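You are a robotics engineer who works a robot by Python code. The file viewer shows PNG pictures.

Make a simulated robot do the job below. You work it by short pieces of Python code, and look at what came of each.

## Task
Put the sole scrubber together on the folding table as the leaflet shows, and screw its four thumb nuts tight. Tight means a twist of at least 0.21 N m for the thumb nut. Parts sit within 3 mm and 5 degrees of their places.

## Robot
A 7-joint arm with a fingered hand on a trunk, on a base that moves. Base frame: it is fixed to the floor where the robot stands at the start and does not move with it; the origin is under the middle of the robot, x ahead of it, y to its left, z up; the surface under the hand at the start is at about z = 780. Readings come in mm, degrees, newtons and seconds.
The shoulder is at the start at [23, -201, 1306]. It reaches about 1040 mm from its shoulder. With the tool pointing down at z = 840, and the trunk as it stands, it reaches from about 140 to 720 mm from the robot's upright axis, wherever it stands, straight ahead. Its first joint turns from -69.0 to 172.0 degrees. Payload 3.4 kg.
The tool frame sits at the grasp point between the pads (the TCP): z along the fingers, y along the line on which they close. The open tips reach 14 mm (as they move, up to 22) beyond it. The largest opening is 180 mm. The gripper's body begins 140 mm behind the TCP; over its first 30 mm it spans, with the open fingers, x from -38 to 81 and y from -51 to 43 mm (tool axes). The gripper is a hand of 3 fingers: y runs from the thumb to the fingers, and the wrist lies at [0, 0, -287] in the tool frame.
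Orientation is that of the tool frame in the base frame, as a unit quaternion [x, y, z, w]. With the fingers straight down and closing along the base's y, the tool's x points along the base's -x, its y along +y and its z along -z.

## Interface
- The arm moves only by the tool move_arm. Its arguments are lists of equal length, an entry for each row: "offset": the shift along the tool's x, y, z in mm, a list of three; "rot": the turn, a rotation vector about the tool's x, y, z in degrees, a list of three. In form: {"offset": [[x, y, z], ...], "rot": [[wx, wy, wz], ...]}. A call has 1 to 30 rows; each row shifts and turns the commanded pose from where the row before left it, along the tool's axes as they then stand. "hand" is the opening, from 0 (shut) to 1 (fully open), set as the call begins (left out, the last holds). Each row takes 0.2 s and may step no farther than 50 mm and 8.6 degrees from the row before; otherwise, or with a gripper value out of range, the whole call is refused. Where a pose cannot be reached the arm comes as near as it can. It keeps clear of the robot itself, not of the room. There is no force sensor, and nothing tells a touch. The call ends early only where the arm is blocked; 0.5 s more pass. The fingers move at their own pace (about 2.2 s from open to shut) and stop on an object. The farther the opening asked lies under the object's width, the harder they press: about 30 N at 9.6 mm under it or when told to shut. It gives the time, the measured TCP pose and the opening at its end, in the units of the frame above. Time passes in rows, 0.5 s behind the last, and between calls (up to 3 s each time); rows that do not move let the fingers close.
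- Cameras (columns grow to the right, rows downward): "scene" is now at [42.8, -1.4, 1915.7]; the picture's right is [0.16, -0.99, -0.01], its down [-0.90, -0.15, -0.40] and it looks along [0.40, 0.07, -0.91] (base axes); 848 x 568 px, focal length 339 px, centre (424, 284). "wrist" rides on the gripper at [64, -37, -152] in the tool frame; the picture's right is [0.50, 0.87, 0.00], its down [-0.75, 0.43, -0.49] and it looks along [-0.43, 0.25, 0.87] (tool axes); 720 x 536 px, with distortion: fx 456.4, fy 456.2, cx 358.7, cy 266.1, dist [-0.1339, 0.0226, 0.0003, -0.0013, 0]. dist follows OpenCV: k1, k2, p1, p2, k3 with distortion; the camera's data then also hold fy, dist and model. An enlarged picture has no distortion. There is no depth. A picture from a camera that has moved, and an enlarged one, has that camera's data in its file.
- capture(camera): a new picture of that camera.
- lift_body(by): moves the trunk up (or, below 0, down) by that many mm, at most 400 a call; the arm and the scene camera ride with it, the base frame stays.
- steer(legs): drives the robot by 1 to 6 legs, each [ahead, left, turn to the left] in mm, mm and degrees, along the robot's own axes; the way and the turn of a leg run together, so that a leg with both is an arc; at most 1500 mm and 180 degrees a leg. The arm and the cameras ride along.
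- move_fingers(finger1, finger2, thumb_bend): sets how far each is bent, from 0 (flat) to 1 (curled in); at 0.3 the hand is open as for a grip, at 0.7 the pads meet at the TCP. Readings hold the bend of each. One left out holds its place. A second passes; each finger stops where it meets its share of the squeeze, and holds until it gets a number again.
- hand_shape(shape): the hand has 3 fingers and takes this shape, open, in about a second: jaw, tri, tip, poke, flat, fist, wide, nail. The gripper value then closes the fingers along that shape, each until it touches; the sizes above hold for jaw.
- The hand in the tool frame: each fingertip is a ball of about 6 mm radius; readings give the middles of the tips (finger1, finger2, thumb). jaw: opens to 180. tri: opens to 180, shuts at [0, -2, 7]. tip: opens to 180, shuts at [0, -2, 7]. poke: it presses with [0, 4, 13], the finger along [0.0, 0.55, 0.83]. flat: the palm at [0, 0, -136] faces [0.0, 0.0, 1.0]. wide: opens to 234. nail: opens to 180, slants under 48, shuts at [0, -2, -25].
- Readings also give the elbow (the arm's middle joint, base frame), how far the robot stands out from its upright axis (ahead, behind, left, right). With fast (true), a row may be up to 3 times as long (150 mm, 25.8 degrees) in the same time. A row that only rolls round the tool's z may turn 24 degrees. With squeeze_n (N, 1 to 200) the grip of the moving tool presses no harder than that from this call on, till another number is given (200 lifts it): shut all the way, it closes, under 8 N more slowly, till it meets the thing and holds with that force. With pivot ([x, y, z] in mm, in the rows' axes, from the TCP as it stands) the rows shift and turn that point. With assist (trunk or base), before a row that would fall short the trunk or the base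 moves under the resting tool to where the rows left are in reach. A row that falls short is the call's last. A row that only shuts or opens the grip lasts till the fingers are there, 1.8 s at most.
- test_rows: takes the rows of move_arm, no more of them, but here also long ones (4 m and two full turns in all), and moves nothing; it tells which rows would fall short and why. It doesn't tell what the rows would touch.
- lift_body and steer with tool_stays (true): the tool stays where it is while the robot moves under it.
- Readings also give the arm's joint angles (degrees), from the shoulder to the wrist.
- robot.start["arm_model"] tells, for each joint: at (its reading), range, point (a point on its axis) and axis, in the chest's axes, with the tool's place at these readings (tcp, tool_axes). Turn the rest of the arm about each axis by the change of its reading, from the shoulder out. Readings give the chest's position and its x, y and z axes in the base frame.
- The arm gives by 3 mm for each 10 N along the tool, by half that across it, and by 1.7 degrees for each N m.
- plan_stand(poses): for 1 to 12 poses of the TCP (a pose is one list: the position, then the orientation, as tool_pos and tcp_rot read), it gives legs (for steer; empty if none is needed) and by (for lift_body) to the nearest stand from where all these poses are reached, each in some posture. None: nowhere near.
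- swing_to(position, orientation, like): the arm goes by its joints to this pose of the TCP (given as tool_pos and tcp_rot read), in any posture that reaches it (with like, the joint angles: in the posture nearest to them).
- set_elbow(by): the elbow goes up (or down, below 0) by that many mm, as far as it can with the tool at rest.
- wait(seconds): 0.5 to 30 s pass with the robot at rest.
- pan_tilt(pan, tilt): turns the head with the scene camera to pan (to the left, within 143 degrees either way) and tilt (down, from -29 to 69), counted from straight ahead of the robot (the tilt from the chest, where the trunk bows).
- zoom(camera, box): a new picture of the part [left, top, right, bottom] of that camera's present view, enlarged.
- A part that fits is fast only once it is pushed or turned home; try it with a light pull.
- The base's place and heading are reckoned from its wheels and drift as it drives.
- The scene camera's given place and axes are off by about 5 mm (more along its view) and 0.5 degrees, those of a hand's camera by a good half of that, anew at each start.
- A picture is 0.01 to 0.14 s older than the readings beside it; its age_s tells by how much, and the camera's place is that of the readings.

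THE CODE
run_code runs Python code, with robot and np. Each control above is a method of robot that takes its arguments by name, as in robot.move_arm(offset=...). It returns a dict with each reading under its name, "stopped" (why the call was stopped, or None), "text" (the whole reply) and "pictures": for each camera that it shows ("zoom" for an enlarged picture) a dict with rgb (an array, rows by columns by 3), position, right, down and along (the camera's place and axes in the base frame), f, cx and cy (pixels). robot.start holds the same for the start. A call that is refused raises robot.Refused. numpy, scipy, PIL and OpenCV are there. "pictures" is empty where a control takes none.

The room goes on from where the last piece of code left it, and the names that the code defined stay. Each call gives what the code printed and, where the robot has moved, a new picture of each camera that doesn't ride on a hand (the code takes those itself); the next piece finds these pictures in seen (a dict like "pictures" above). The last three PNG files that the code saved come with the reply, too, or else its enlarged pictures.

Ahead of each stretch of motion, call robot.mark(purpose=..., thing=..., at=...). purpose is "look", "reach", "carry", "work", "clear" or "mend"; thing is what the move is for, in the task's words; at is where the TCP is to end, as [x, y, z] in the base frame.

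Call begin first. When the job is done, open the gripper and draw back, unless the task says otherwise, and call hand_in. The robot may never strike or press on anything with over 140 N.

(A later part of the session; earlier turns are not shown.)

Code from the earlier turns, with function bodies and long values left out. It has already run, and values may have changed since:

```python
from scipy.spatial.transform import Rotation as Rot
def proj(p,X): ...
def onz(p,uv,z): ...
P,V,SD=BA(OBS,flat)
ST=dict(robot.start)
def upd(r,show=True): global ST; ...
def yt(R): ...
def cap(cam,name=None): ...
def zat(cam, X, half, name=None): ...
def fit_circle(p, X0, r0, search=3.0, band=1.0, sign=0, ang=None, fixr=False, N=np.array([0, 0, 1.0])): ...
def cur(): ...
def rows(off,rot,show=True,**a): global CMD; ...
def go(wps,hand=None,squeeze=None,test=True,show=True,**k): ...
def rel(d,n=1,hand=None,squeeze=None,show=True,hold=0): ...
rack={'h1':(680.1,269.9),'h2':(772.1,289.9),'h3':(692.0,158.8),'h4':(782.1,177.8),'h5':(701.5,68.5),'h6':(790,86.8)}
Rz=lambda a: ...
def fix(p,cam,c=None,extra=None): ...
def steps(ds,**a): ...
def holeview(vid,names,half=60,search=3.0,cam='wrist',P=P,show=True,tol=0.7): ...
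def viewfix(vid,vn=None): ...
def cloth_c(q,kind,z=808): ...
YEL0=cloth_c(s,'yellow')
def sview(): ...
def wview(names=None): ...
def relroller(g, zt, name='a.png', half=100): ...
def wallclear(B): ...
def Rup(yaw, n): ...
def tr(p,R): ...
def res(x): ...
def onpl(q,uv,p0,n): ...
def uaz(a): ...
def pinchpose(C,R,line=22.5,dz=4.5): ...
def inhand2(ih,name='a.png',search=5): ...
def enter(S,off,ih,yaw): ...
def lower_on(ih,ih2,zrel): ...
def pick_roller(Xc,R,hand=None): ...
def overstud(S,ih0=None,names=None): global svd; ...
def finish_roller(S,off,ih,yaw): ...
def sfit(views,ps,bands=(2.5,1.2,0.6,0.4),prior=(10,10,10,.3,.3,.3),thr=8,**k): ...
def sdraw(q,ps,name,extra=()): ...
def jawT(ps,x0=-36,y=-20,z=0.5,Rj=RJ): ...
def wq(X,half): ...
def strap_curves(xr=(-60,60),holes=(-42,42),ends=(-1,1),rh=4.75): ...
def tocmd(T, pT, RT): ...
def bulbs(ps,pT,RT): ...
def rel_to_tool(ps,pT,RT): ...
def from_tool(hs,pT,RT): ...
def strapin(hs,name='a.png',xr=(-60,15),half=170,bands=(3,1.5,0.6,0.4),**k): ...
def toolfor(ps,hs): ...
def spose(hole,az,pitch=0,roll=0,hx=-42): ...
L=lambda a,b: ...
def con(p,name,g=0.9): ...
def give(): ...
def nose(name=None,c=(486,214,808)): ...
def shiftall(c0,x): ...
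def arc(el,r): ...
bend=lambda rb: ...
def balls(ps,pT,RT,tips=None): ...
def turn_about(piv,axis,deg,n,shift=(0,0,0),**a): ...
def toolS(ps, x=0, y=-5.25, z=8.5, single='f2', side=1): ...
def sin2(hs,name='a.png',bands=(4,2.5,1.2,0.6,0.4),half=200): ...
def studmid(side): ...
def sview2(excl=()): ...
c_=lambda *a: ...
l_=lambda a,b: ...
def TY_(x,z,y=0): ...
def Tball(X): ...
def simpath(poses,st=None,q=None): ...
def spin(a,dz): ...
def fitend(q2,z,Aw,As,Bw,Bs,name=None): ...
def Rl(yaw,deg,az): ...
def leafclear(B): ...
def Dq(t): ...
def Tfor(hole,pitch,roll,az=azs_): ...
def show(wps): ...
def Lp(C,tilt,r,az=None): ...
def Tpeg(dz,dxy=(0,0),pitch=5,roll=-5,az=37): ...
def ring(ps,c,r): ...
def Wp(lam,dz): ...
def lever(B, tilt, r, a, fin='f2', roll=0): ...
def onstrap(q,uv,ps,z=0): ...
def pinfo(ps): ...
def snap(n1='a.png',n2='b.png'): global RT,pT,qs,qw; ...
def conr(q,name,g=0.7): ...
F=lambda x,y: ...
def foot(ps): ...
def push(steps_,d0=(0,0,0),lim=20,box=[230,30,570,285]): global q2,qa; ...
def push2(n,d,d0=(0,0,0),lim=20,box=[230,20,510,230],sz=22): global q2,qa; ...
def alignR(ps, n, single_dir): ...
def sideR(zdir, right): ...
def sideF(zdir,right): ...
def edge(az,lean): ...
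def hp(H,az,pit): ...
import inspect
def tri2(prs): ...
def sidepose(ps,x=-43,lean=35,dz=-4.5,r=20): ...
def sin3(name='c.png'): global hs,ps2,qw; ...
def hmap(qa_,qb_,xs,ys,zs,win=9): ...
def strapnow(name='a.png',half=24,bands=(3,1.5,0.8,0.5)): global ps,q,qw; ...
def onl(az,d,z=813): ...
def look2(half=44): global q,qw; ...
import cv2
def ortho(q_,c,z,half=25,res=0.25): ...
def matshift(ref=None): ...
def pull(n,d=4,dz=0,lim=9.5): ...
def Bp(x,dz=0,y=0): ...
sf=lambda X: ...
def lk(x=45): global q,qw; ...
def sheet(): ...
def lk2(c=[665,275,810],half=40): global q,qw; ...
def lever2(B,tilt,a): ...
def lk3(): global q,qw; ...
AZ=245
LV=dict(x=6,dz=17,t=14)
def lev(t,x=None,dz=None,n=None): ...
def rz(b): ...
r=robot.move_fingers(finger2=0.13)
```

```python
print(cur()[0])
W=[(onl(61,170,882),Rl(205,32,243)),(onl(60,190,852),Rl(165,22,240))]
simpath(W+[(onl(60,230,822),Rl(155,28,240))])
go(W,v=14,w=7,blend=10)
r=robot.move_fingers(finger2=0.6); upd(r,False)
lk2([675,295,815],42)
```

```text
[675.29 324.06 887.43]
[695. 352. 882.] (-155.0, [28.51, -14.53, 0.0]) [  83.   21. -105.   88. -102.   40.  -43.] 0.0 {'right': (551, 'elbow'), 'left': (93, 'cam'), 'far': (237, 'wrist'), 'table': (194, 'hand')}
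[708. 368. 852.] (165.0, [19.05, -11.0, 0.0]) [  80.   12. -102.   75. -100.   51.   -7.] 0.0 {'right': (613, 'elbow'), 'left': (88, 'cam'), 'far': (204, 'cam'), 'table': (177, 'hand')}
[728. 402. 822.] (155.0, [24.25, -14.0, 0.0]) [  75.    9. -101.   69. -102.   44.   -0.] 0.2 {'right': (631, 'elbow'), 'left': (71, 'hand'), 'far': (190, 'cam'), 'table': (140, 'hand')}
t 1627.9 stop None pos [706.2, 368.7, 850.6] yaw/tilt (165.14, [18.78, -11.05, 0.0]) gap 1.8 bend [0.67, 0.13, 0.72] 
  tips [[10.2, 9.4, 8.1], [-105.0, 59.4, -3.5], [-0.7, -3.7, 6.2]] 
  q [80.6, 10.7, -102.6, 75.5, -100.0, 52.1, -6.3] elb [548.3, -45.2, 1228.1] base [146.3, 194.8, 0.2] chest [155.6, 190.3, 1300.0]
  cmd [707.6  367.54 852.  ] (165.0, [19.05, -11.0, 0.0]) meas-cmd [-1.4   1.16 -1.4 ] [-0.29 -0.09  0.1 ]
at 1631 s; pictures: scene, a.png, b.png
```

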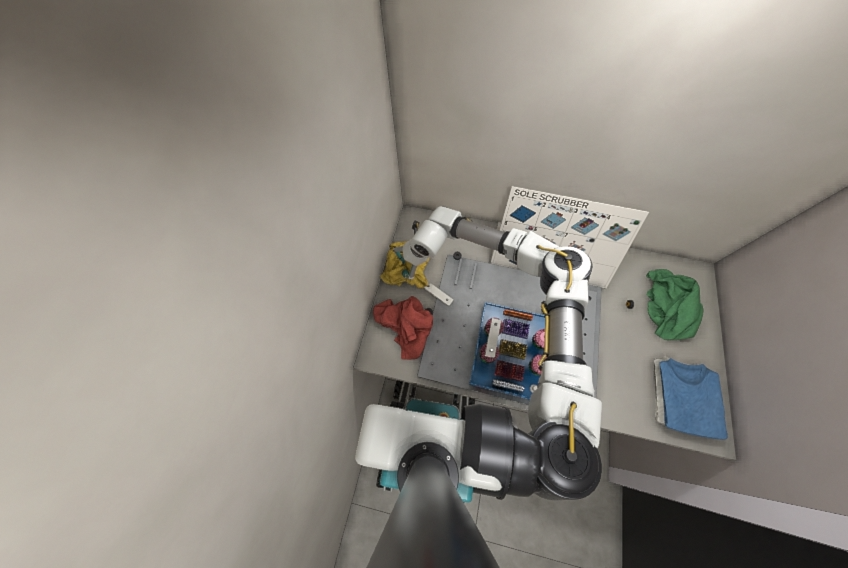

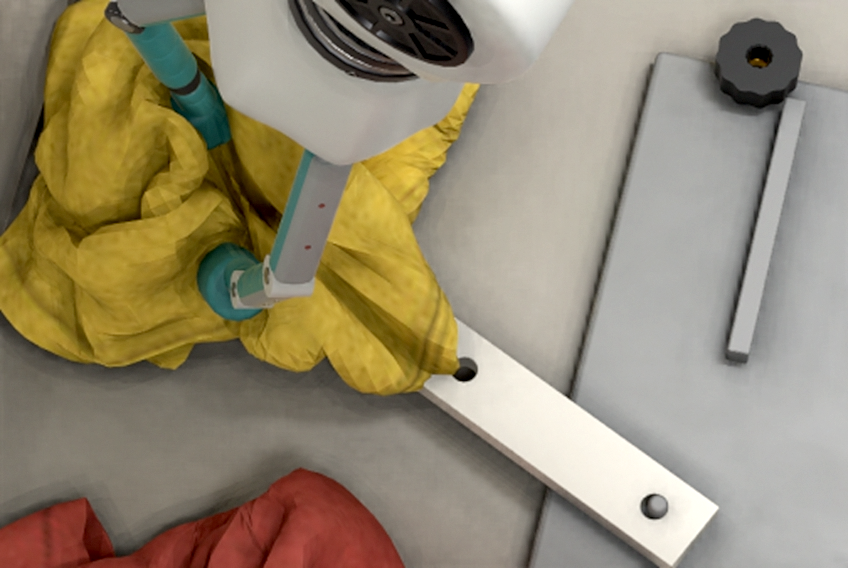

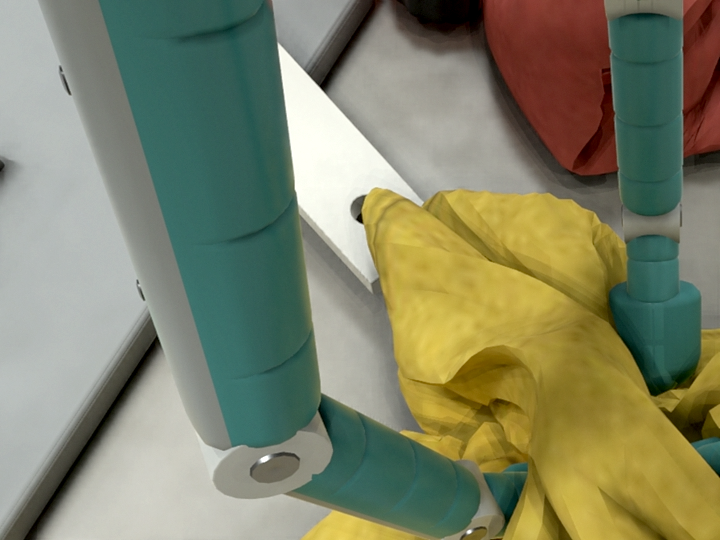

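```python
Hf=np.array([612.6,203,800])+uaz(62)*88
q=fix(zat('scene',Hf,14),'scene'); con(q,'a.png',0.8)
qw,pT,RT=wq(Hf,75); conr(qw,'b.png',0.8)
```

```text
at 1635 s; pictures: a.png, b.png
```

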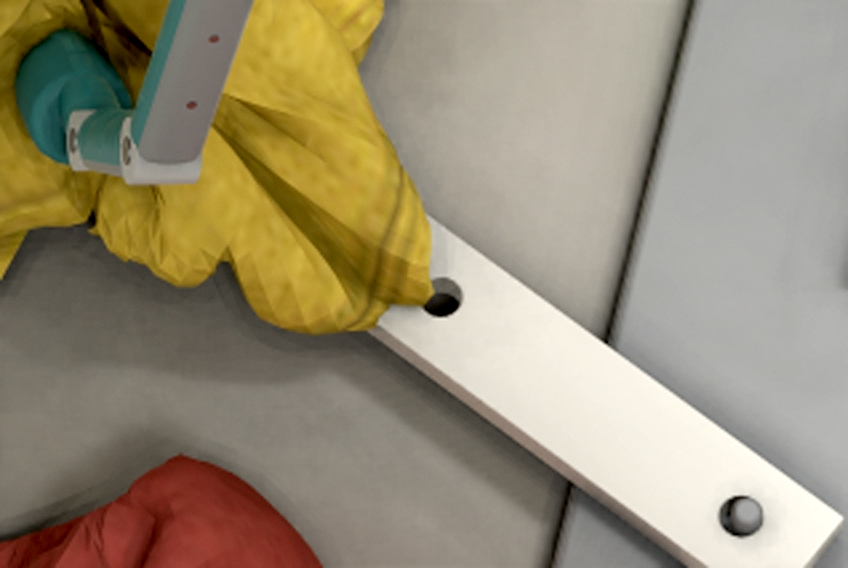

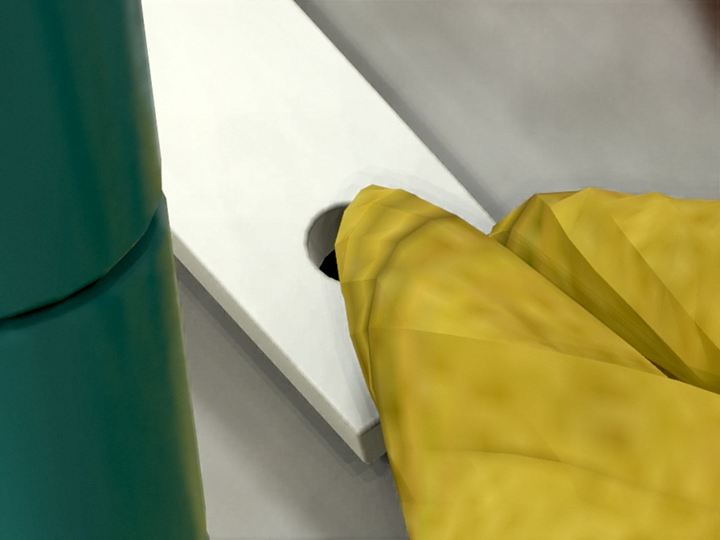

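```python
def matshift(ref=None,c=(534.8,207.8)):
    q_=fix(zat('scene',[570,170,795],30),'scene')
    if ref is None: return ortho(q_,c,797,14)
    big=ortho(q_,c,797,34); m=cv2.matchTemplate(big,ref,cv2.TM_CCOEFF_NORMED); i=np.unravel_index(m.argmax(),m.shape); return (np.array(i)*0.25-20).round(1),round(float(m.max()),2)
MREF=matshift(); u71=uaz(62); pull.m0=np.zeros(2)
r=robot.move_fingers(finger1=0.74,finger2=0.75,thumb_bend=0.755); upd(r,True)
go([(onl(62,198,836),Rl(160,28,242))],v=8,w=4)
def look2(half=44): lk2([675,295,815],half)
pull(7,d=5,lim=6.3)
```

```text
t 1639.6 stop None pos [706.2, 368.6, 850.7] yaw/tilt (165.14, [18.67, -11.04, 0.0]) gap 1.8 bend [0.67, 0.68, 0.72] 
  tips [[11.5, 8.7, 7.0], [-12.3, 3.9, 5.5], [0.7, -3.7, 5.0]] 
  q [80.6, 10.7, -102.7, 75.5, -100.0, 52.1, -6.3] elb [548.3, -45.2, 1228.1] base [146.3, 194.8, 0.2] chest [155.5, 190.3, 1300.0]
t 1641.1 stop None pos [704.7, 377.9, 835.4] yaw/tilt (160.2, [24.28, -12.93, 0.0]) gap 1.8 bend [0.67, 0.68, 0.72] 
  tips [[11.5, 8.7, 7.0], [-11.2, 3.9, 4.9], [-1.0, -4.3, 5.9]] 
  q [77.5, 13.0, -102.1, 77.5, -103.9, 45.4, -0.3] elb [542.9, -62.8, 1206.8] base [146.3, 194.8, 0.2] chest [155.4, 189.9, 1300.0]
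  cmd [705.56 377.82 836.  ] (160.0, [24.72, -13.15, 0.0]) meas-cmd [-0.86  0.08 -0.6 ] [-0.48  0.13  0.18]
203 give along 1.5 [-1.5 -0.9 -1.8] rot [-0.5  0.1  0.2] [0.67, 0.68, 0.72] [-1.0, -4.3, 5.9] mat (array([0.2, 0. ]), 0.95)
208 give along 0.9 [-1.1 -0.5 -0.7] rot [-0.2 -0.2  0.1] [0.67, 0.68, 0.72] [-1.0, -4.3, 5.9] mat (array([0.2, 0. ]), 0.94)
213 give along 1.4 [-2.6 -0.2 -1. ] rot [ 0.1 -0.1  0.2] [0.67, 0.68, 0.72] [-1.0, -4.3, 5.9] mat (array([0., 0.]), 0.95)
218 give along 0.6 [-2.8  0.8 -0.5] rot [ 0.1 -0.1  0.2] [0.67, 0.68, 0.72] [-1.0, -4.3, 5.9] mat (array([0.2, 0. ]), 0.95)
223 give along 0.5 [-0.6 -0.2  1.3] rot [ 0.1 -0.1  0.2] [0.67, 0.68, 0.72] [-1.0, -4.3, 5.9] mat (array([0.2, 0. ]), 0.96)
228 give along -0.0 [-1.   0.6  0.6] rot [ 0.1 -0.1  0.2] [0.67, 0.68, 0.72] [-1.0, -4.3, 5.9] mat (array([0.2, 0. ]), 0.97)
233 give along -0.7 [-0.6  1.1 -0.1] rot [ 0.1 -0.1  0.2] [0.67, 0.68, 0.72] [-1.0, -4.3, 5.9] mat (array([0., 0.]), 0.98)
at 1649 s; pictures: scene, a.png, b.png
```

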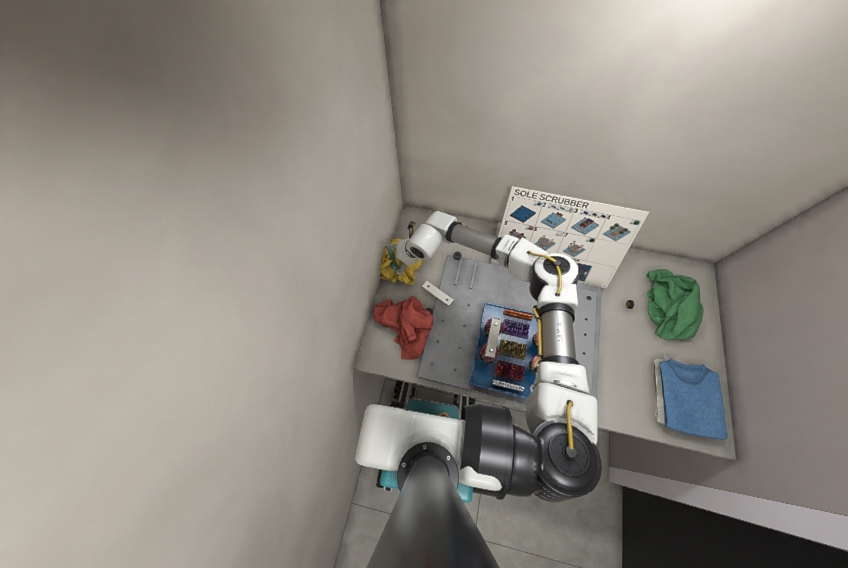

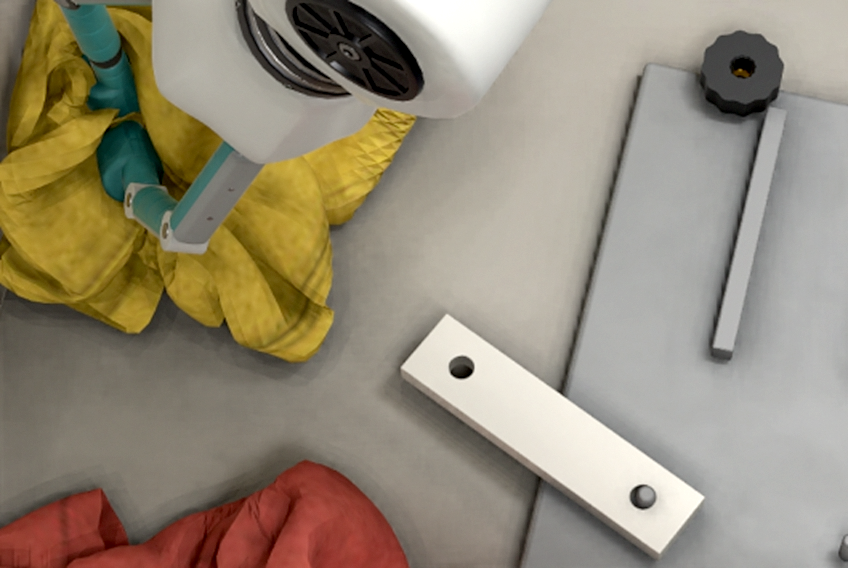

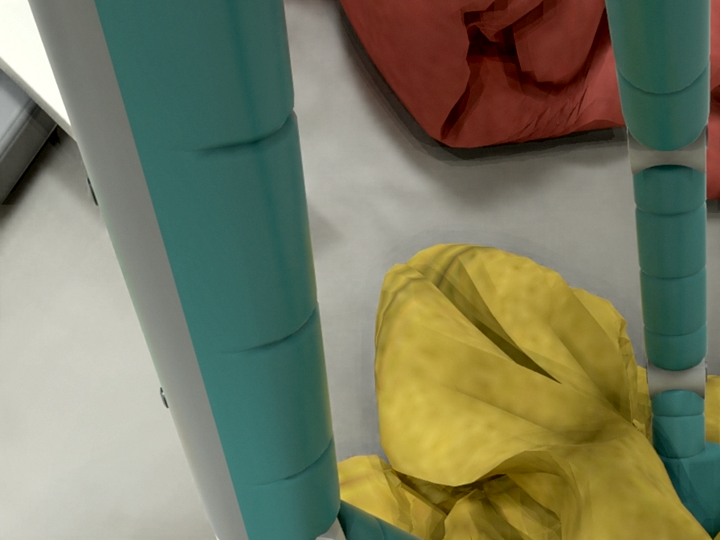

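```python
s=fix(cap('scene'),'scene'); print(cloth_c(s,'yellow',808),YEL0,cur()[0])
robot.mark(purpose='mend',thing='yellow shirt back to its place',at=[812,330,840])
W=[(np.array([750,385,862.]),Rl(160,22,242)),(np.array([815,328,850.]),Rl(160,20,230)),(np.array([818,322,832.]),Rl(160,20,230))]
simpath(W); print([leafclear(*w) for w in W] if False else '')
go(W,v=20,w=5,blend=12)
q=fix(zat('scene',[770,310,800],55),'scene'); con(q,'a.png',0.8); print(cloth_c(q,'yellow',808))
```

```text
(array([694.74, 390.44, 808.  ]), array([644.02, 320.51, 808.  ]), array([756.59, 461.16, 808.  ])) (array([791.41, 300.27, 808.  ]), array([698.01, 213.74, 808.  ]), array([898.92, 365.48, 808.  ])) [721.99 408.73 836.  ]
[750. 385. 862.] (160.0, [19.42, -10.33, 0.0]) [ 79.   8. -99.  65. -95.  53. -12.] 0.0 {'right': (640, 'elbow'), 'left': (73, 'hand'), 'far': (158, 'cam'), 'table': (187, 'hand')}
[815. 328. 850.] (160.0, [15.32, -12.86, 0.0]) [ 79.   9. -99.  55. -93.  54. -22.] 0.0 {'right': (636, 'elbow'), 'left': (115, 'hand'), 'far': (98, 'cam'), 'table': (177, 'hand')}
[818. 322. 832.] (160.0, [15.32, -12.86, 0.0]) [ 77.   9. -99.  53. -93.  53. -24.] 0.0 {'right': (637, 'elbow'), 'left': (121, 'hand'), 'far': (95, 'cam'), 'table': (159, 'hand')}

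t 1651.8 stop None pos [817.6, 322.6, 833.2] yaw/tilt (160.0, [15.25, -12.98, 0.0]) gap 1.7 bend [0.67, 0.68, 0.72] 
  tips [[11.5, 8.7, 7.0], [-11.2, 3.9, 4.9], [-1.0, -4.3, 5.9]] 
  q [77.3, 7.5, -98.8, 53.2, -93.9, 53.7, -22.7] elb [546.9, -24.1, 1208.4] base [146.3, 194.8, 0.2] chest [156.2, 192.3, 1301.6]
  cmd [818. 322. 832.] (160.0, [15.32, -12.86, 0.0]) meas-cmd [-0.4  0.6  1.2] [-0.07 -0.12 -0.02]
(array([780.09, 342.47, 808.  ]), array([701.73, 250.15, 808.  ]), array([884.52, 418.24, 808.  ]))
at 1652 s; pictures: scene, a.png
```

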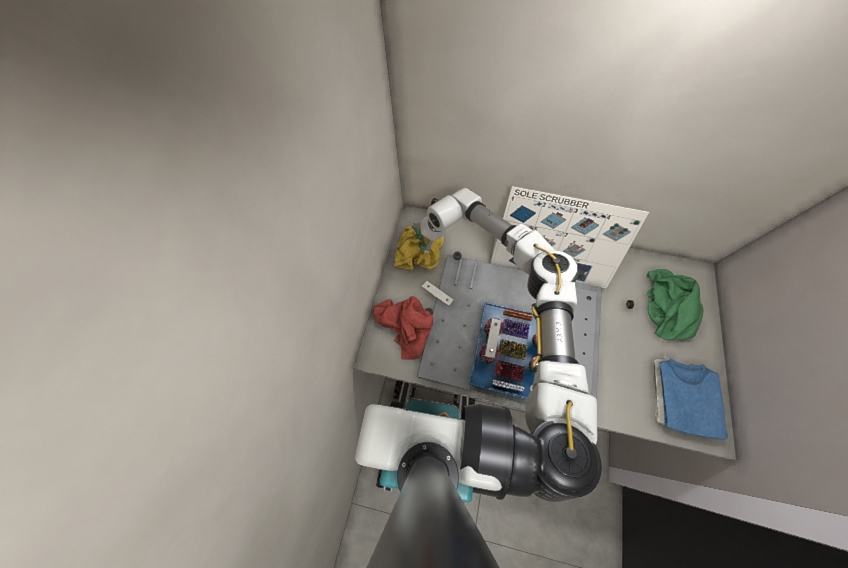

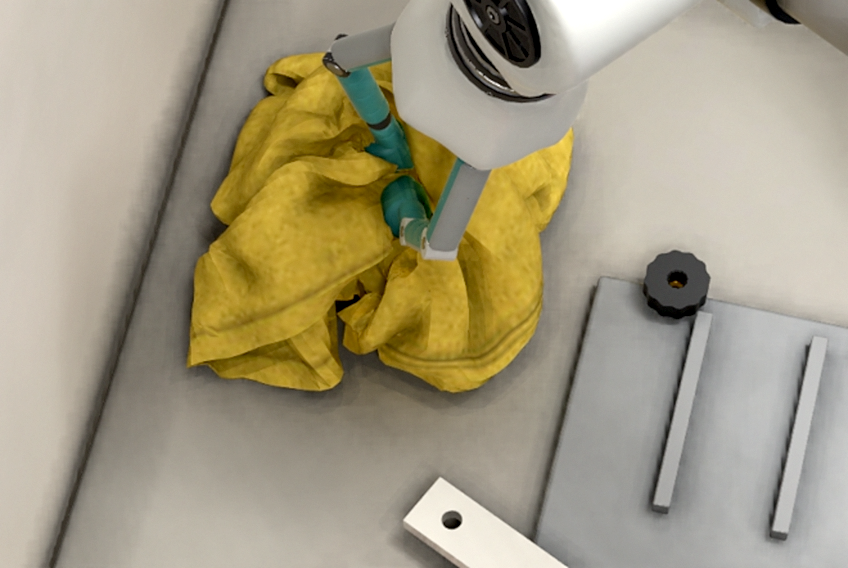

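```python
go([(cur()[0]+[2,-14,-6],cur()[1])],v=10,show=False)
robot.mark(purpose='clear',thing='yellow shirt',at=[790,300,900])
r=robot.move_fingers(finger1=0.55,finger2=0.55,thumb_bend=0.55); upd(r,False)
q=fix(zat('scene',[632,240,797],30),'scene')
ps=sfit([(q,0.3)],spose([612.6,203,797.4],62,0,0),bands=(3,1.5,0.8,0.5),prior=(3,3,0.5,.02,.02,.2)); sdraw(q,ps,'c.png')
tS=toolS(ps); print(tS[0],yt(tS[1]))
robot.mark(purpose='reach',thing='second strap',at=[float(v) for v in tS[0]])
W=[(cur()[0]+[-8,-8,75],Rl(155,12,230)),(tS[0]+[25,15,75],tS[1]),(tS[0]+[0,0,35],tS[1])]
go(W,v=35,w=7,blend=25)
qw,pT,RT=wq(ps[0],200); q=fix(zat('scene',[632,240,797],30),'scene')
ps=sfit([(qw,0.12)],ps,bands=(3,1.5,0.8,0.5),prior=(3,3,2,.05,.05,.2)); sdraw(qw,ps,'b.png'); balls(ps,pT,RT)
s=fix(zat('scene',[790,310,800],55),'scene'); print(cloth_c(s,'yellow',808)); con(s,'a.png')
```

```text
strap [631.65 239.83 797.38] yaw/pitch/roll [61.5  0.2  0.5] n [195] med 0.15
[636.26 237.33 805.88] (121.53, [0.0, 0.0, 0.0])
t 1657.5 stop None pos [633.8, 238.1, 842.2] yaw/tilt (121.85, [-0.1, 0.06, 0.0]) gap 54.6 bend [0.55, 0.55, 0.55] 
  tips [[34.7, 20.2, 6.4], [-34.9, 20.3, 6.8], [0.0, -40.5, 6.8]] 
  q [84.0, 16.5, -106.7, 84.2, -95.1, 71.1, 38.0] elb [547.8, -85.0, 1251.2] base [146.2, 194.8, 0.2] chest [155.2, 190.3, 1302.6]
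  cmd [636.26 237.33 840.88] (121.53, [0.0, 0.0, 0.0]) meas-cmd [-2.46  0.77  1.32] [-0.1   0.06  0.31]
strap [629.23 239.21 798.81] yaw/pitch/roll [61.4  0.8 -1.4] n [146] med 0.43
f1 strap frame [-34.8 -25.3  35.7] z 835.6
f2 strap frame [-0.5 35.2 37.1] z 835.1
th strap frame [ 35.1 -25.1  36.2] z 835.1
(array([797.21, 354.21, 808.  ]), array([699.8, 280.4, 808. ]), array([907.66, 415.47, 808.  ]))
at 1657 s; pictures: scene, c.png, b.png, a.png
```

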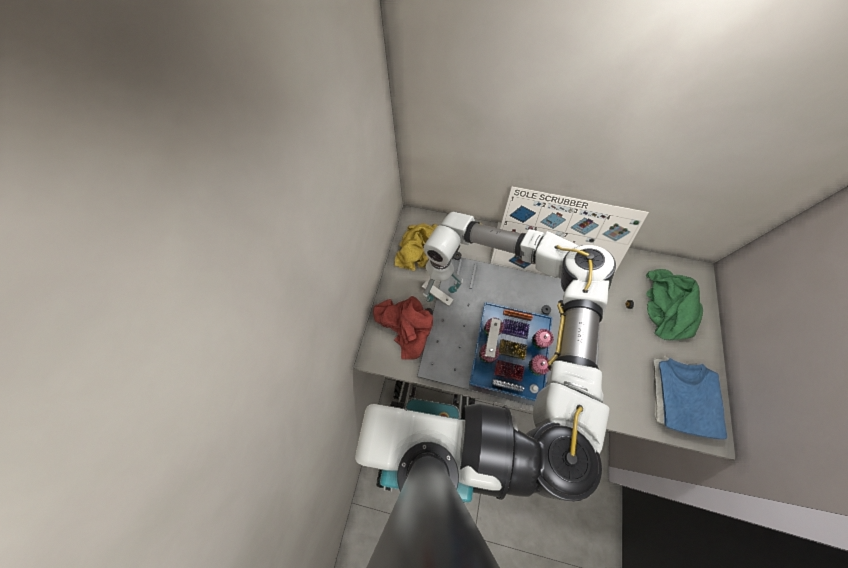

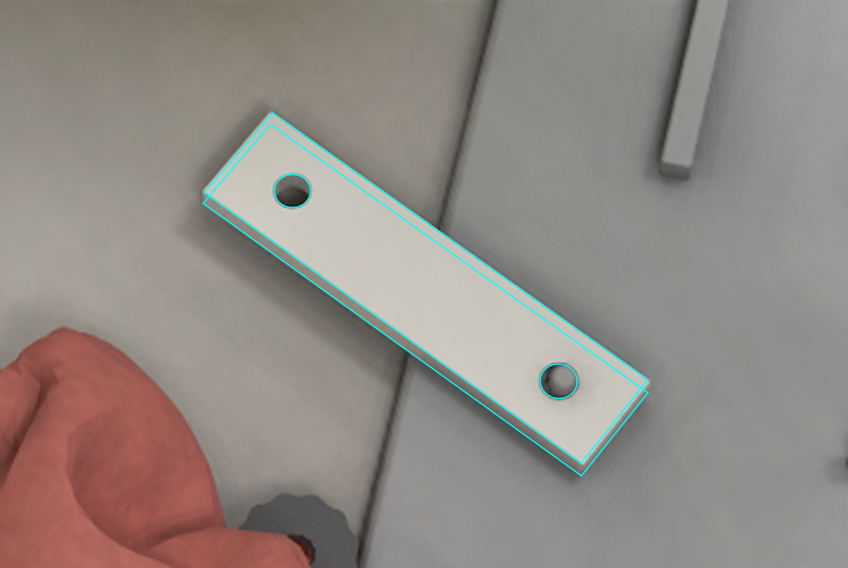

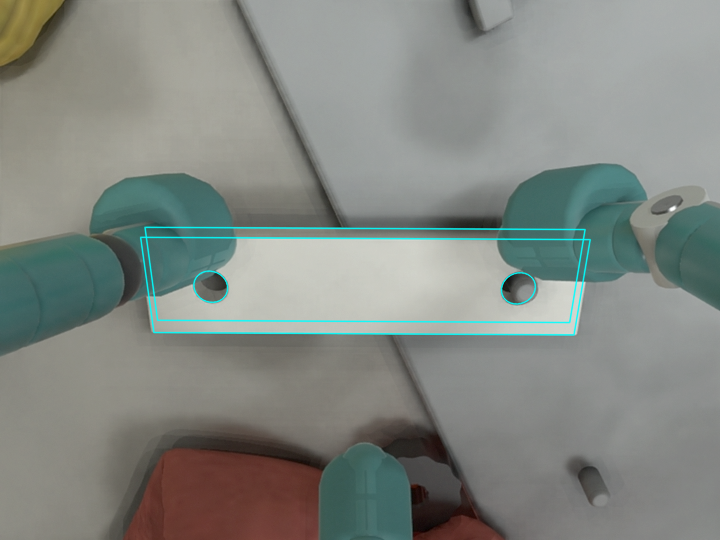

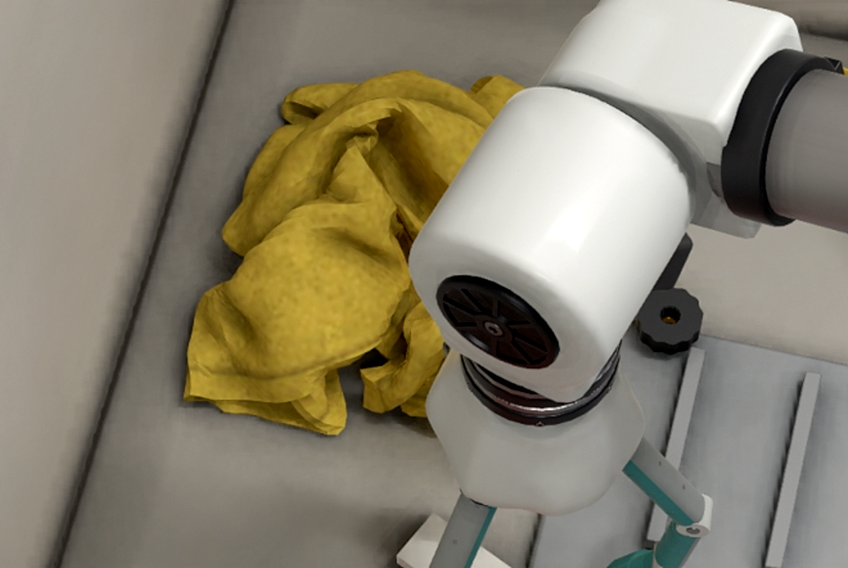

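```python
go([(cur()[0]+[0,0,-35.3],cur()[1])],v=14,squeeze=12,show=False)
pT,RT=np.array(ST['tool_pos']),Rot.from_quat(ST['tcp_rot']); balls(ps,pT,RT); print(give())
r=robot.move_fingers(finger1=0.66,finger2=0.66,thumb_bend=0.66); upd(r,True)
qw,pT,RT=wq(ps[0],200)
ps2=sfit([(qw,0.12)],ps,bands=(3,1.5,0.8,0.5),prior=(3,3,2,.05,.05,.2)); sdraw(qw,ps2,'b.png'); balls(ps2,pT,RT); hs=rel_to_tool(ps2,pT,RT)
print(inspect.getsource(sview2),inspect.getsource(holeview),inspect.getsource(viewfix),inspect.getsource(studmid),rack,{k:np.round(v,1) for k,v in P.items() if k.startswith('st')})
```

```text
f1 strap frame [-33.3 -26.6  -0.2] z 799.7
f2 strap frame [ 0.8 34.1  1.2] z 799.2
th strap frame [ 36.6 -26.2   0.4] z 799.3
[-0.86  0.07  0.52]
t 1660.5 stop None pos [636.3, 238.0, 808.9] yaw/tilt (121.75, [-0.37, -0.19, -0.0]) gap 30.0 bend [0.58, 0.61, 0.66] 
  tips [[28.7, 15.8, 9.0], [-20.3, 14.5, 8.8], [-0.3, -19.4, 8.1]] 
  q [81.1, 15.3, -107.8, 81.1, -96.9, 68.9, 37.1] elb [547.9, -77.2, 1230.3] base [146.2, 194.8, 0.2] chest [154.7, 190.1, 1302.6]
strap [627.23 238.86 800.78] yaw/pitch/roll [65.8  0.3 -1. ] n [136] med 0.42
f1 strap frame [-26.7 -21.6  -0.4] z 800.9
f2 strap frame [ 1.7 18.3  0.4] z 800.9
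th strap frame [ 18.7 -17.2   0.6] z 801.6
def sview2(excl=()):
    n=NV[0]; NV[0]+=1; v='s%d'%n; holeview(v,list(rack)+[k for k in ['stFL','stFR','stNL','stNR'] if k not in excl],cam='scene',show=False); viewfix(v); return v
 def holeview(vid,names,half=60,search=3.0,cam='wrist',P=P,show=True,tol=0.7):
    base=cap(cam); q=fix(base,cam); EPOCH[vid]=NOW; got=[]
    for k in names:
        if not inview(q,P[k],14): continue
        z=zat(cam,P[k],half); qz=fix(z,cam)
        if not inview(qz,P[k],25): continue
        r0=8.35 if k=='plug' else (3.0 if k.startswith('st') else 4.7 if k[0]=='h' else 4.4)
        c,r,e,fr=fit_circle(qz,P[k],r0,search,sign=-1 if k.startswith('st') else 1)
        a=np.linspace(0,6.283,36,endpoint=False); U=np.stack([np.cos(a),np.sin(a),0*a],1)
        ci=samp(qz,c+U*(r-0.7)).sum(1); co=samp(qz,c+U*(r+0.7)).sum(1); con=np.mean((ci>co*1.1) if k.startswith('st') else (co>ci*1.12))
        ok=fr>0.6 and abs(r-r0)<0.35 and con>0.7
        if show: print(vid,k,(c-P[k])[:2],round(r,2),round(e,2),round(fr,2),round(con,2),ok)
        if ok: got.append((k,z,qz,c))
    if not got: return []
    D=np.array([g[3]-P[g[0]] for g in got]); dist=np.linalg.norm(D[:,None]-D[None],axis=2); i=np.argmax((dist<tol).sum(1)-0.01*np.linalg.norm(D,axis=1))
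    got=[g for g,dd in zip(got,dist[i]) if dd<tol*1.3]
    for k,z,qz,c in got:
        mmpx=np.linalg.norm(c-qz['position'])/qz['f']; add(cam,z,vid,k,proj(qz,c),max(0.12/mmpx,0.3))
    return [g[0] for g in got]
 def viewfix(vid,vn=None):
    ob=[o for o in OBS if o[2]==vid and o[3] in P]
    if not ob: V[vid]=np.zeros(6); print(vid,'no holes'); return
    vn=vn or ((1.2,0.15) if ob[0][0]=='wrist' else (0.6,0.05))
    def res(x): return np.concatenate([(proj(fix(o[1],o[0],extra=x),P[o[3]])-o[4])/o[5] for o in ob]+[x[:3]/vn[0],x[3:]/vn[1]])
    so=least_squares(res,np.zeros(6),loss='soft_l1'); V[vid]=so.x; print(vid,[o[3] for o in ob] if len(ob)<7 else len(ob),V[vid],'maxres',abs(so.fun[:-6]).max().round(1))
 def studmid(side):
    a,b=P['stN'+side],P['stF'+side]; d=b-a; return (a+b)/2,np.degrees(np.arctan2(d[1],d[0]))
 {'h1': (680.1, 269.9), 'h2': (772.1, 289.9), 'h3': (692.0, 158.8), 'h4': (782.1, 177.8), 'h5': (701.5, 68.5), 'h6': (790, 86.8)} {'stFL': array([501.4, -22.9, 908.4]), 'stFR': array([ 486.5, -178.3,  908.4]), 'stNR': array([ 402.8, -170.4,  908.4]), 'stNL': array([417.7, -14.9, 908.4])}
at 1661 s; pictures: scene, b.png
```

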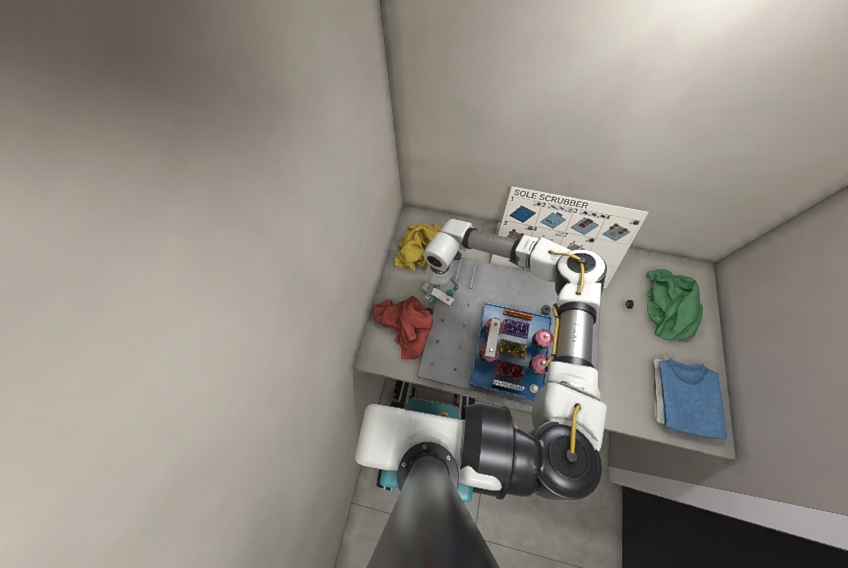

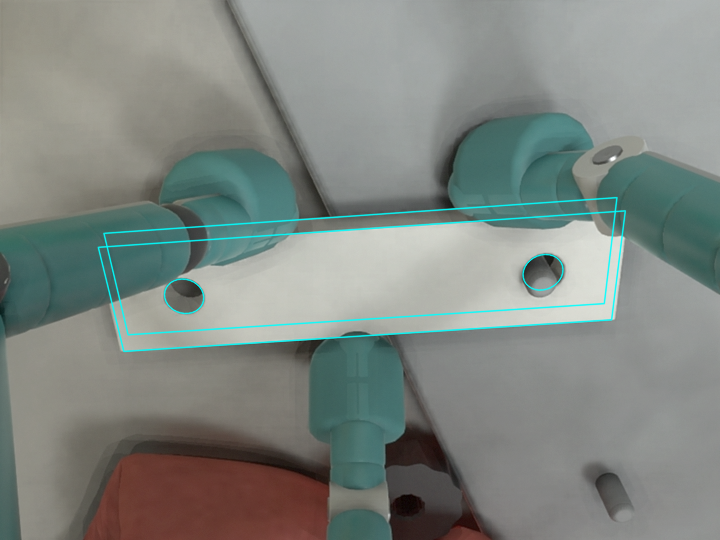

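```python
r=robot.move_fingers(finger1=0.595,finger2=0.595,thumb_bend=0.595); upd(r,False)
rel([0,0,3.5],1,show=False,hold=2); print(ST['bend'],give())
rel([0,0,-3.8],1,show=False,hold=1); print(ST['bend'],give(),ST['fingertips'])
r=robot.move_fingers(finger1=0.635,finger2=0.645,thumb_bend=0.62); upd(r,True)
qw,pT,RT=wq(ps[0],200)
ps2=sfit([(qw,0.12)],ps,bands=(3,1.5,0.8,0.5),prior=(3,3,2,.05,.05,.2)); sdraw(qw,ps2,'b.png'); balls(ps2,pT,RT); hs=rel_to_tool(ps2,pT,RT)
```

```text
[0.59, 0.59, 0.59] [-1.06  0.87 -1.28]
[0.59, 0.59, 0.59] [-0.76  0.37  2.22] [[26.7, 15.5, 6.5], [-27.2, 16.3, 8.3], [0.4, -31.9, 6.4]]
t 1664.5 stop None pos [635.6, 238.2, 806.8] yaw/tilt (121.75, [-0.16, -0.04, -0.0]) gap 29.9 bend [0.6, 0.62, 0.62] 
  tips [[25.0, 14.2, 8.1], [-19.2, 13.3, 7.8], [-0.1, -24.3, 6.7]] 
  q [81.0, 15.2, -107.8, 80.9, -97.0, 68.9, 37.1] elb [546.2, -76.1, 1229.2] base [146.2, 194.8, 0.2] chest [154.8, 190.3, 1302.6]
strap [628.03 239.54 799.82] yaw/pitch/roll [64.   0.1 -0.7] n [135] med 0.43
f1 strap frame [-22.  -18.9  -0.6] z 799.5
f2 strap frame [ 2.2 18.1  0.1] z 799.7
th strap frame [ 23.9 -18.1   0.8] z 800.8
at 1665 s; pictures: scene, b.png
```

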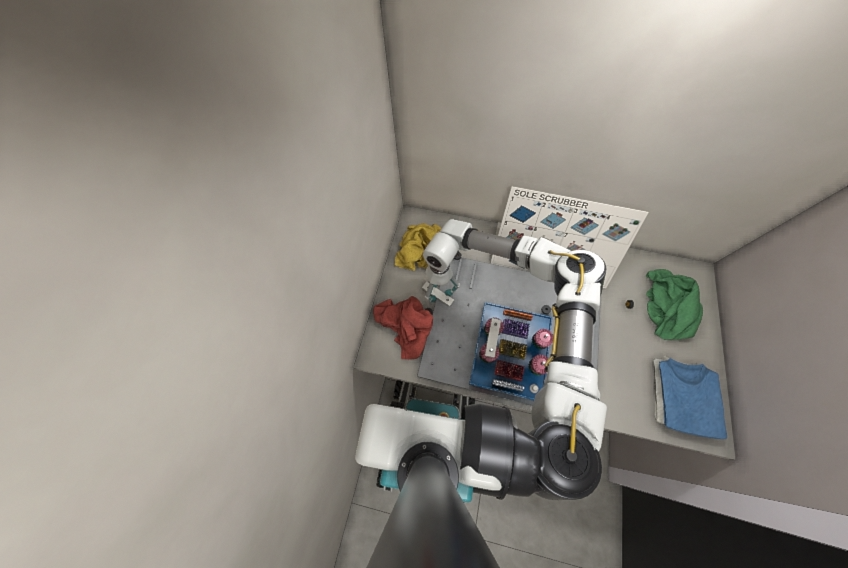

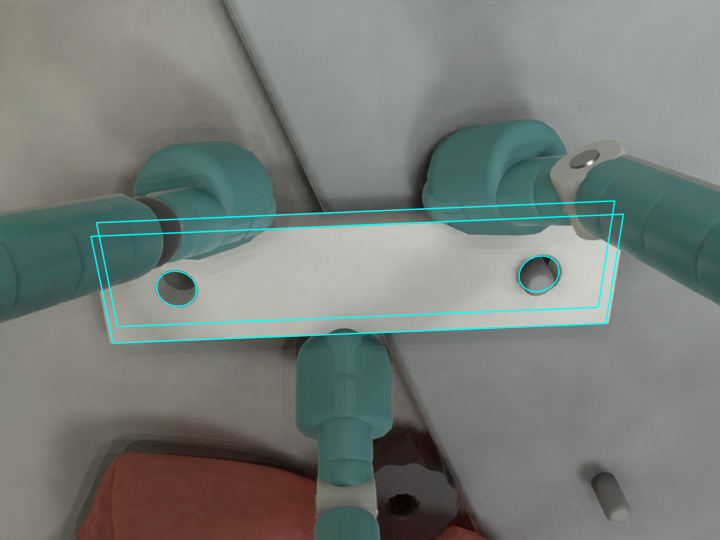

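```python
r=robot.move_fingers(finger1=0.64,finger2=0.66,thumb_bend=0.63); upd(r,False); print(ST['bend'])
robot.mark(purpose='carry',thing='second strap',at=[460,-110,925])
steps([[0,0,2],[0,0,4],[0,0,7],[0,0,9],[0,0,9]])
pT,RT=np.array(ST['tool_pos']),Rot.from_quat(ST['tcp_rot'])
hs,ps2=sin2(hs,'b.png')
# studs after the mat's slide
q=fix(zat('scene',[470,-35,880],48),'scene'); con(q,'a.png',0.8)
for k in ['stFL','stNL','stFR','stNR']:
    g=P[k]+[15,66,0]; print(k,proj(q,g))
```

```text
[0.64, 0.61, 0.64]
t 1666.9 stop None pos [636.2, 238.2, 836.4] yaw/tilt (121.33, [-0.06, -0.1, -0.0]) gap 19.8 bend [0.64, 0.61, 0.64] 
  tips [[17.5, 9.8, 7.5], [-23.3, 12.1, 9.3], [-0.6, -20.4, 7.0]] 
  q [83.2, 16.4, -106.5, 83.3, -95.6, 70.9, 37.9] elb [547.3, -82.8, 1246.2] base [146.3, 194.8, 0.2] chest [155.2, 190.1, 1302.6]
  cmd [636.26 237.33 836.28] (121.53, [0.0, 0.0, 0.0]) meas-cmd [-0.06  0.87  0.12] [-0.06 -0.1  -0.2 ]
strap [626.75 242.26 829.59] yaw/pitch/roll [60.6  2.1 -3.7] n [130] med 0.43
f1 strap frame [-15.7 -18.8  -2.2] z 829.2
f2 strap frame [ 2.3 17.9 -0.9] z 827.5
th strap frame [ 19.4 -17.9  -0.4] z 829.6
stFL [226.5   98.46]
stNL [181.49 330.44]
stFR [677.15 212.  ]
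stNR [645.71 451.61]
at 1667 s; pictures: scene, b.png, a.png
```

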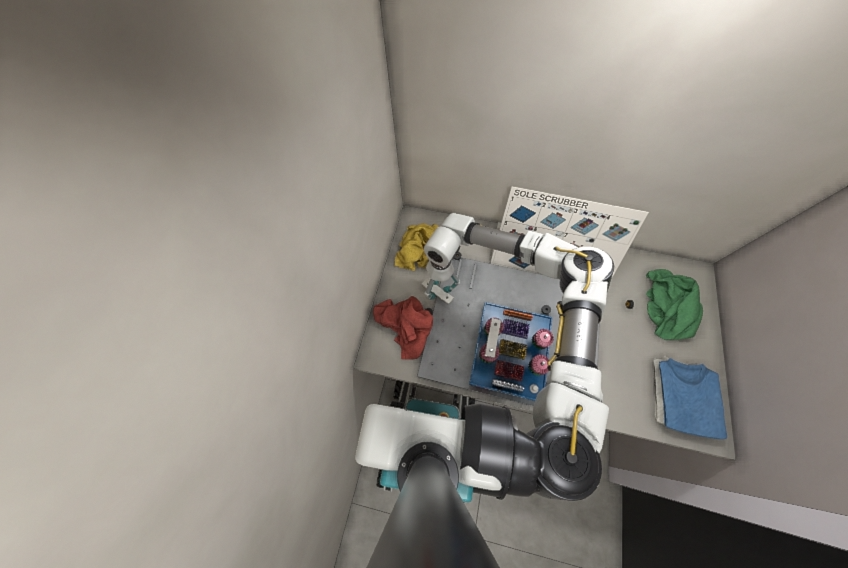

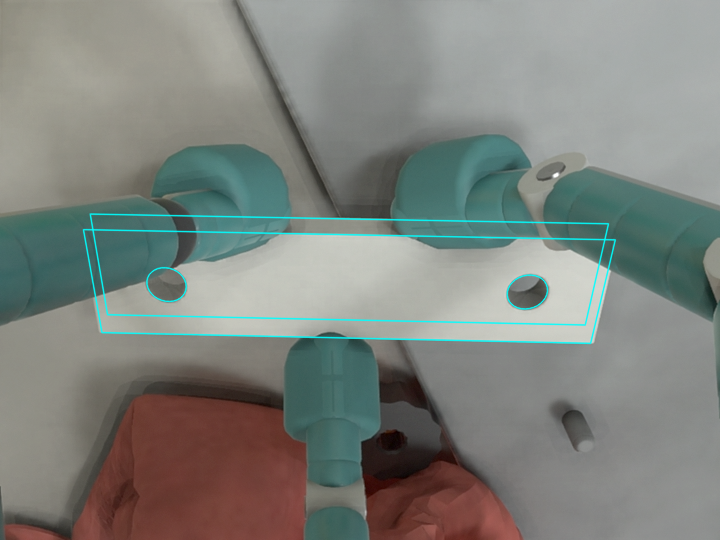

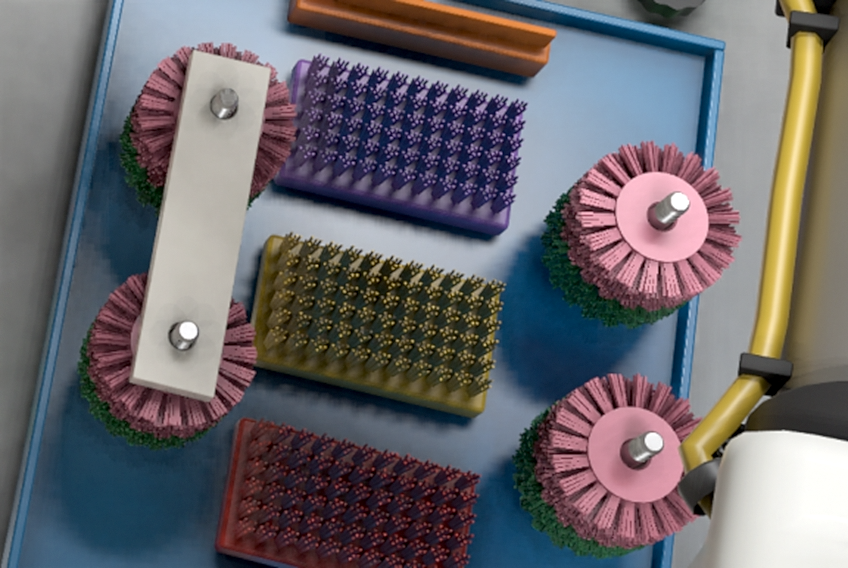

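```python
POLD={k:P[k].copy() for k in P}
new={}
for k,uv in [('stFL',(228,98)),('stNL',(186,330)),('stFR',(679,202)),('stNR',(653,442))]:
    g=onz(q,uv,908.4); qz=fix(zat('scene',g,12),'scene'); c,r_,e,fr=fit_circle(qz,g,3.0,1.5,sign=-1); new[k]=c; print(k,g.round(1),c.round(1),round(r_,2),round(e,2),round(fr,2))
def rigid2(A,B):
    a,b=A.mean(0),B.mean(0); H=(A-a).T@(B-b); th=np.arctan2(H[0,1]-H[1,0],H[0,0]+H[1,1]); R2=np.array([[np.cos(th),-np.sin(th)],[np.sin(th),np.cos(th)]]); return R2,b-R2@a,np.degrees(th)
ks=list(new); A=np.array([POLD[k][:2] for k in ks]); B=np.array([new[k][:2] for k in ks]); R2,t2,th=rigid2(A,B); print(th,(A@R2.T+t2-B).round(2))
for k in P: P[k]=np.r_[R2@POLD[k][:2]+t2,POLD[k][2]]
M,azs=studmid('R'); print(M,azs)
tf=toolfor((M+[0,0,8+14],Rz(azs)),hs); print(tf[0],yt(tf[1]))
W=[(cur()[0]+[-5,-15,115],cur()[1]),(tf[0]+[30,50,25],tf[1]),tf]
simpath(W)
```

```text
stFL [516.7  42.6 908.4] [516.7  42.9 908.4] 2.94 0.07 0.81
stNL [433.1  49.6 908.4] [433.1  48.9 908.4] 2.98 0.03 1.0
stFR [ 505.1 -112.9  908.4] [ 505.4 -113.   908.4] 2.97 0.04 1.0
stNR [ 421.4 -106.6  908.4] [ 421.5 -106.9  908.4] 2.96 0.02 1.0
1.2943396496243347 [[ 0.12 -0.14]
 [-0.16  0.04]
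 [ 0.03  0.08]
 [ 0.01  0.02]]
[ 463.47 -109.9   908.43] -4.158195762115403
[ 463.94 -118.88  937.01] (56.49, [3.68, -2.3, 0.0])
[631. 222. 951.] (121.53, [0.0, 0.0, 0.0]) [  92.   22. -102.   92.  -89.   79.   38.] 0.0 {'right': (544, 'elbow'), 'left': (181, 'wrist'), 'far': (232, 'wrist'), 'table': (288, 'hand')}
[494. -69. 962.] (56.49, [3.68, -2.3, 0.0]) [  97.   79. -106.  128.  -95.   77.   82.] 0.0 {'right': (264, 'elbow'), 'left': (498, 'hand'), 'far': (373, 'wrist'), 'table': (299, 'hand')}
[ 464. -119.  937.] (56.49, [3.68, -2.3, 0.0]) [  95.   90. -108.  129.  -98.   75.   73.] 0.3 {'right': (246, 'elbow'), 'left': (548, 'upper'), 'far': (407, 'wrist'), 'table': (274, 'hand')}
at 1667 s; pictures: 8107_zoom.png, 8109_zoom.png, 8111_zoom.png
```

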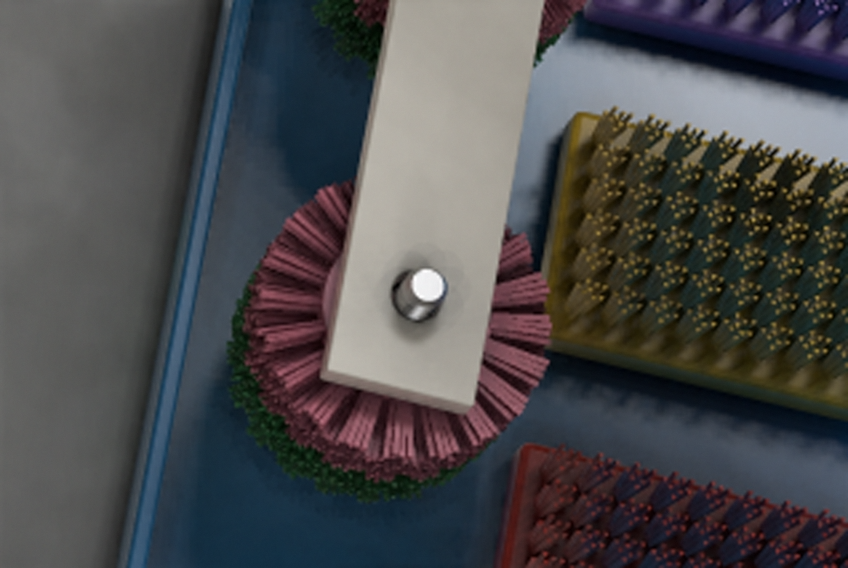

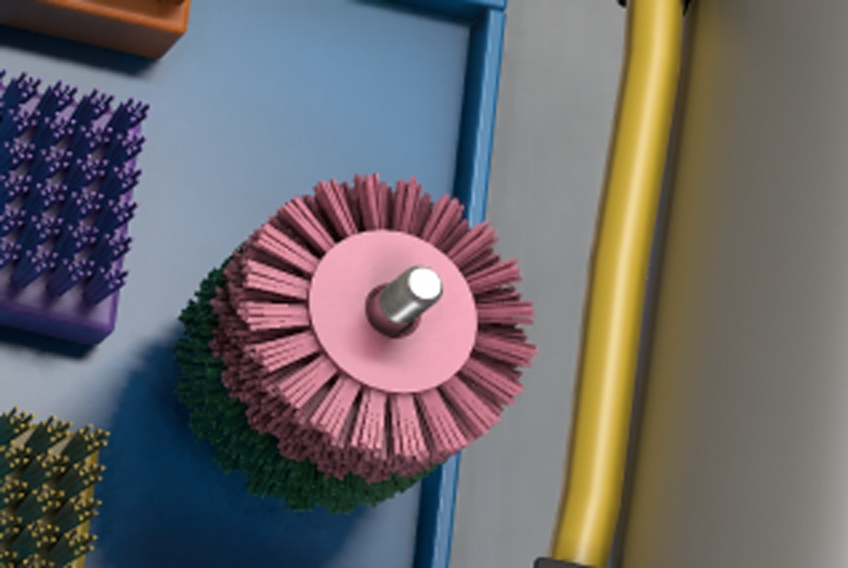

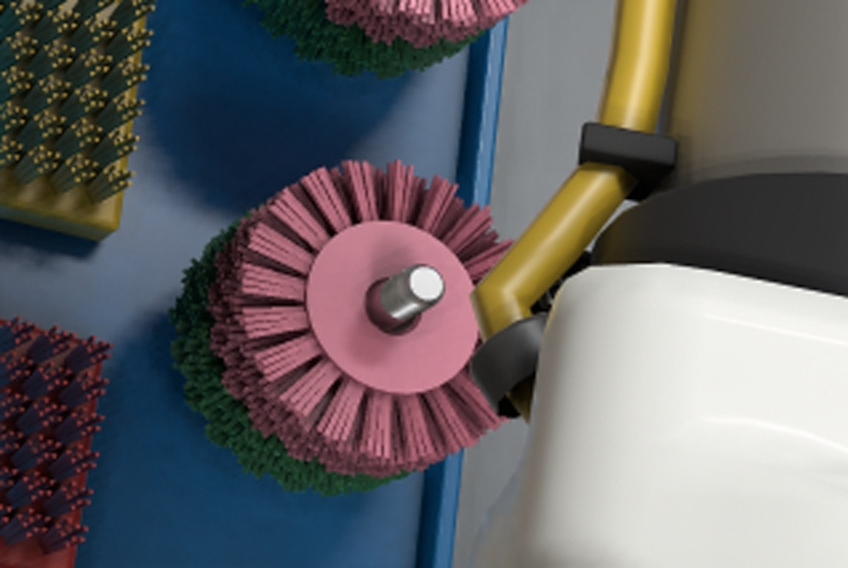

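```python
robot.mark(purpose='carry',thing='second strap',at=[float(v) for v in tf[0]-[0,0,36]])
go(W,v=38,w=7,blend=35)
def studs_seen(q_,ks,search=2.5):
    out={}
    for k in ks:
        c,r_,e,fr=fit_circle(q_,P[k],3.0,search,sign=-1); 
        print('  ',k,(c-P[k])[:2].round(2),round(r_,2),round(fr,2))
        if fr>0.65 and abs(r_-3)<0.35: out[k]=c
    return out
hs,ps2=sin2(hs,'b.png',bands=(2,1.2,0.6,0.4))
qw,pT,RT=wq(ps2[0],200); sw=studs_seen(qw,['stFR','stNR'])
q=fix(zat('scene',[470,-35,900],48),'scene'); ss=studs_seen(q,['stFL','stNL'])
qs2=fix(zat('scene',ps2[0],26),'scene'); ps3=sfit([(qs2,0.3)],ps2,bands=(3,1.5,0.8,0.5),prior=(3,3,0.7,.03,.03,.2)); sdraw(qs2,ps3,'a.png')
print('wrist',ps2[0]-M,'scene',ps3[0]-M)
```

```text
t 1670.6 stop None pos [461.9, -120.2, 939.2] yaw/tilt (56.77, [3.65, -1.94, 0.0]) gap 19.6 bend [0.64, 0.61, 0.64] 
  tips [[17.5, 9.8, 7.5], [-23.3, 12.1, 9.3], [-0.6, -20.4, 7.0]] 
  q [87.9, 88.4, -99.8, 129.8, -97.2, 76.6, 75.4] elb [215.9, -393.5, 1291.7] base [146.2, 194.8, 0.2] chest [153.6, 186.7, 1297.1]
  cmd [ 463.94 -118.88  937.01] (56.49, [3.68, -2.3, 0.0]) meas-cmd [-2.04 -1.32  2.19] [-0.03  0.35  0.29]
strap [ 461.93 -109.46  932.71] yaw/pitch/roll [-4.1  0.4  0.1] n [130] med 0.41
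f1 strap frame [-15.9 -18.8  -2.3] z 930.5
f2 strap frame [ 2.  18.  -1.1] z 931.6
th strap frame [ 19.3 -17.8  -0.5] z 932.1
   stFR [2.11 2.76] 2.3 0.82
   stNR [-2.35  1.89] 3.26 0.83
   stFL [0.26 0.05] 2.98 1.0
   stNL [0.31 0.17] 2.98 1.0
strap [ 462.52 -109.78  932.71] yaw/pitch/roll [-4.   0.   2.5] n [98] med 0.17
wrist [-1.54  0.44 24.28] scene [-0.95  0.12 24.28]
at 1671 s; pictures: scene, b.png, a.png
```

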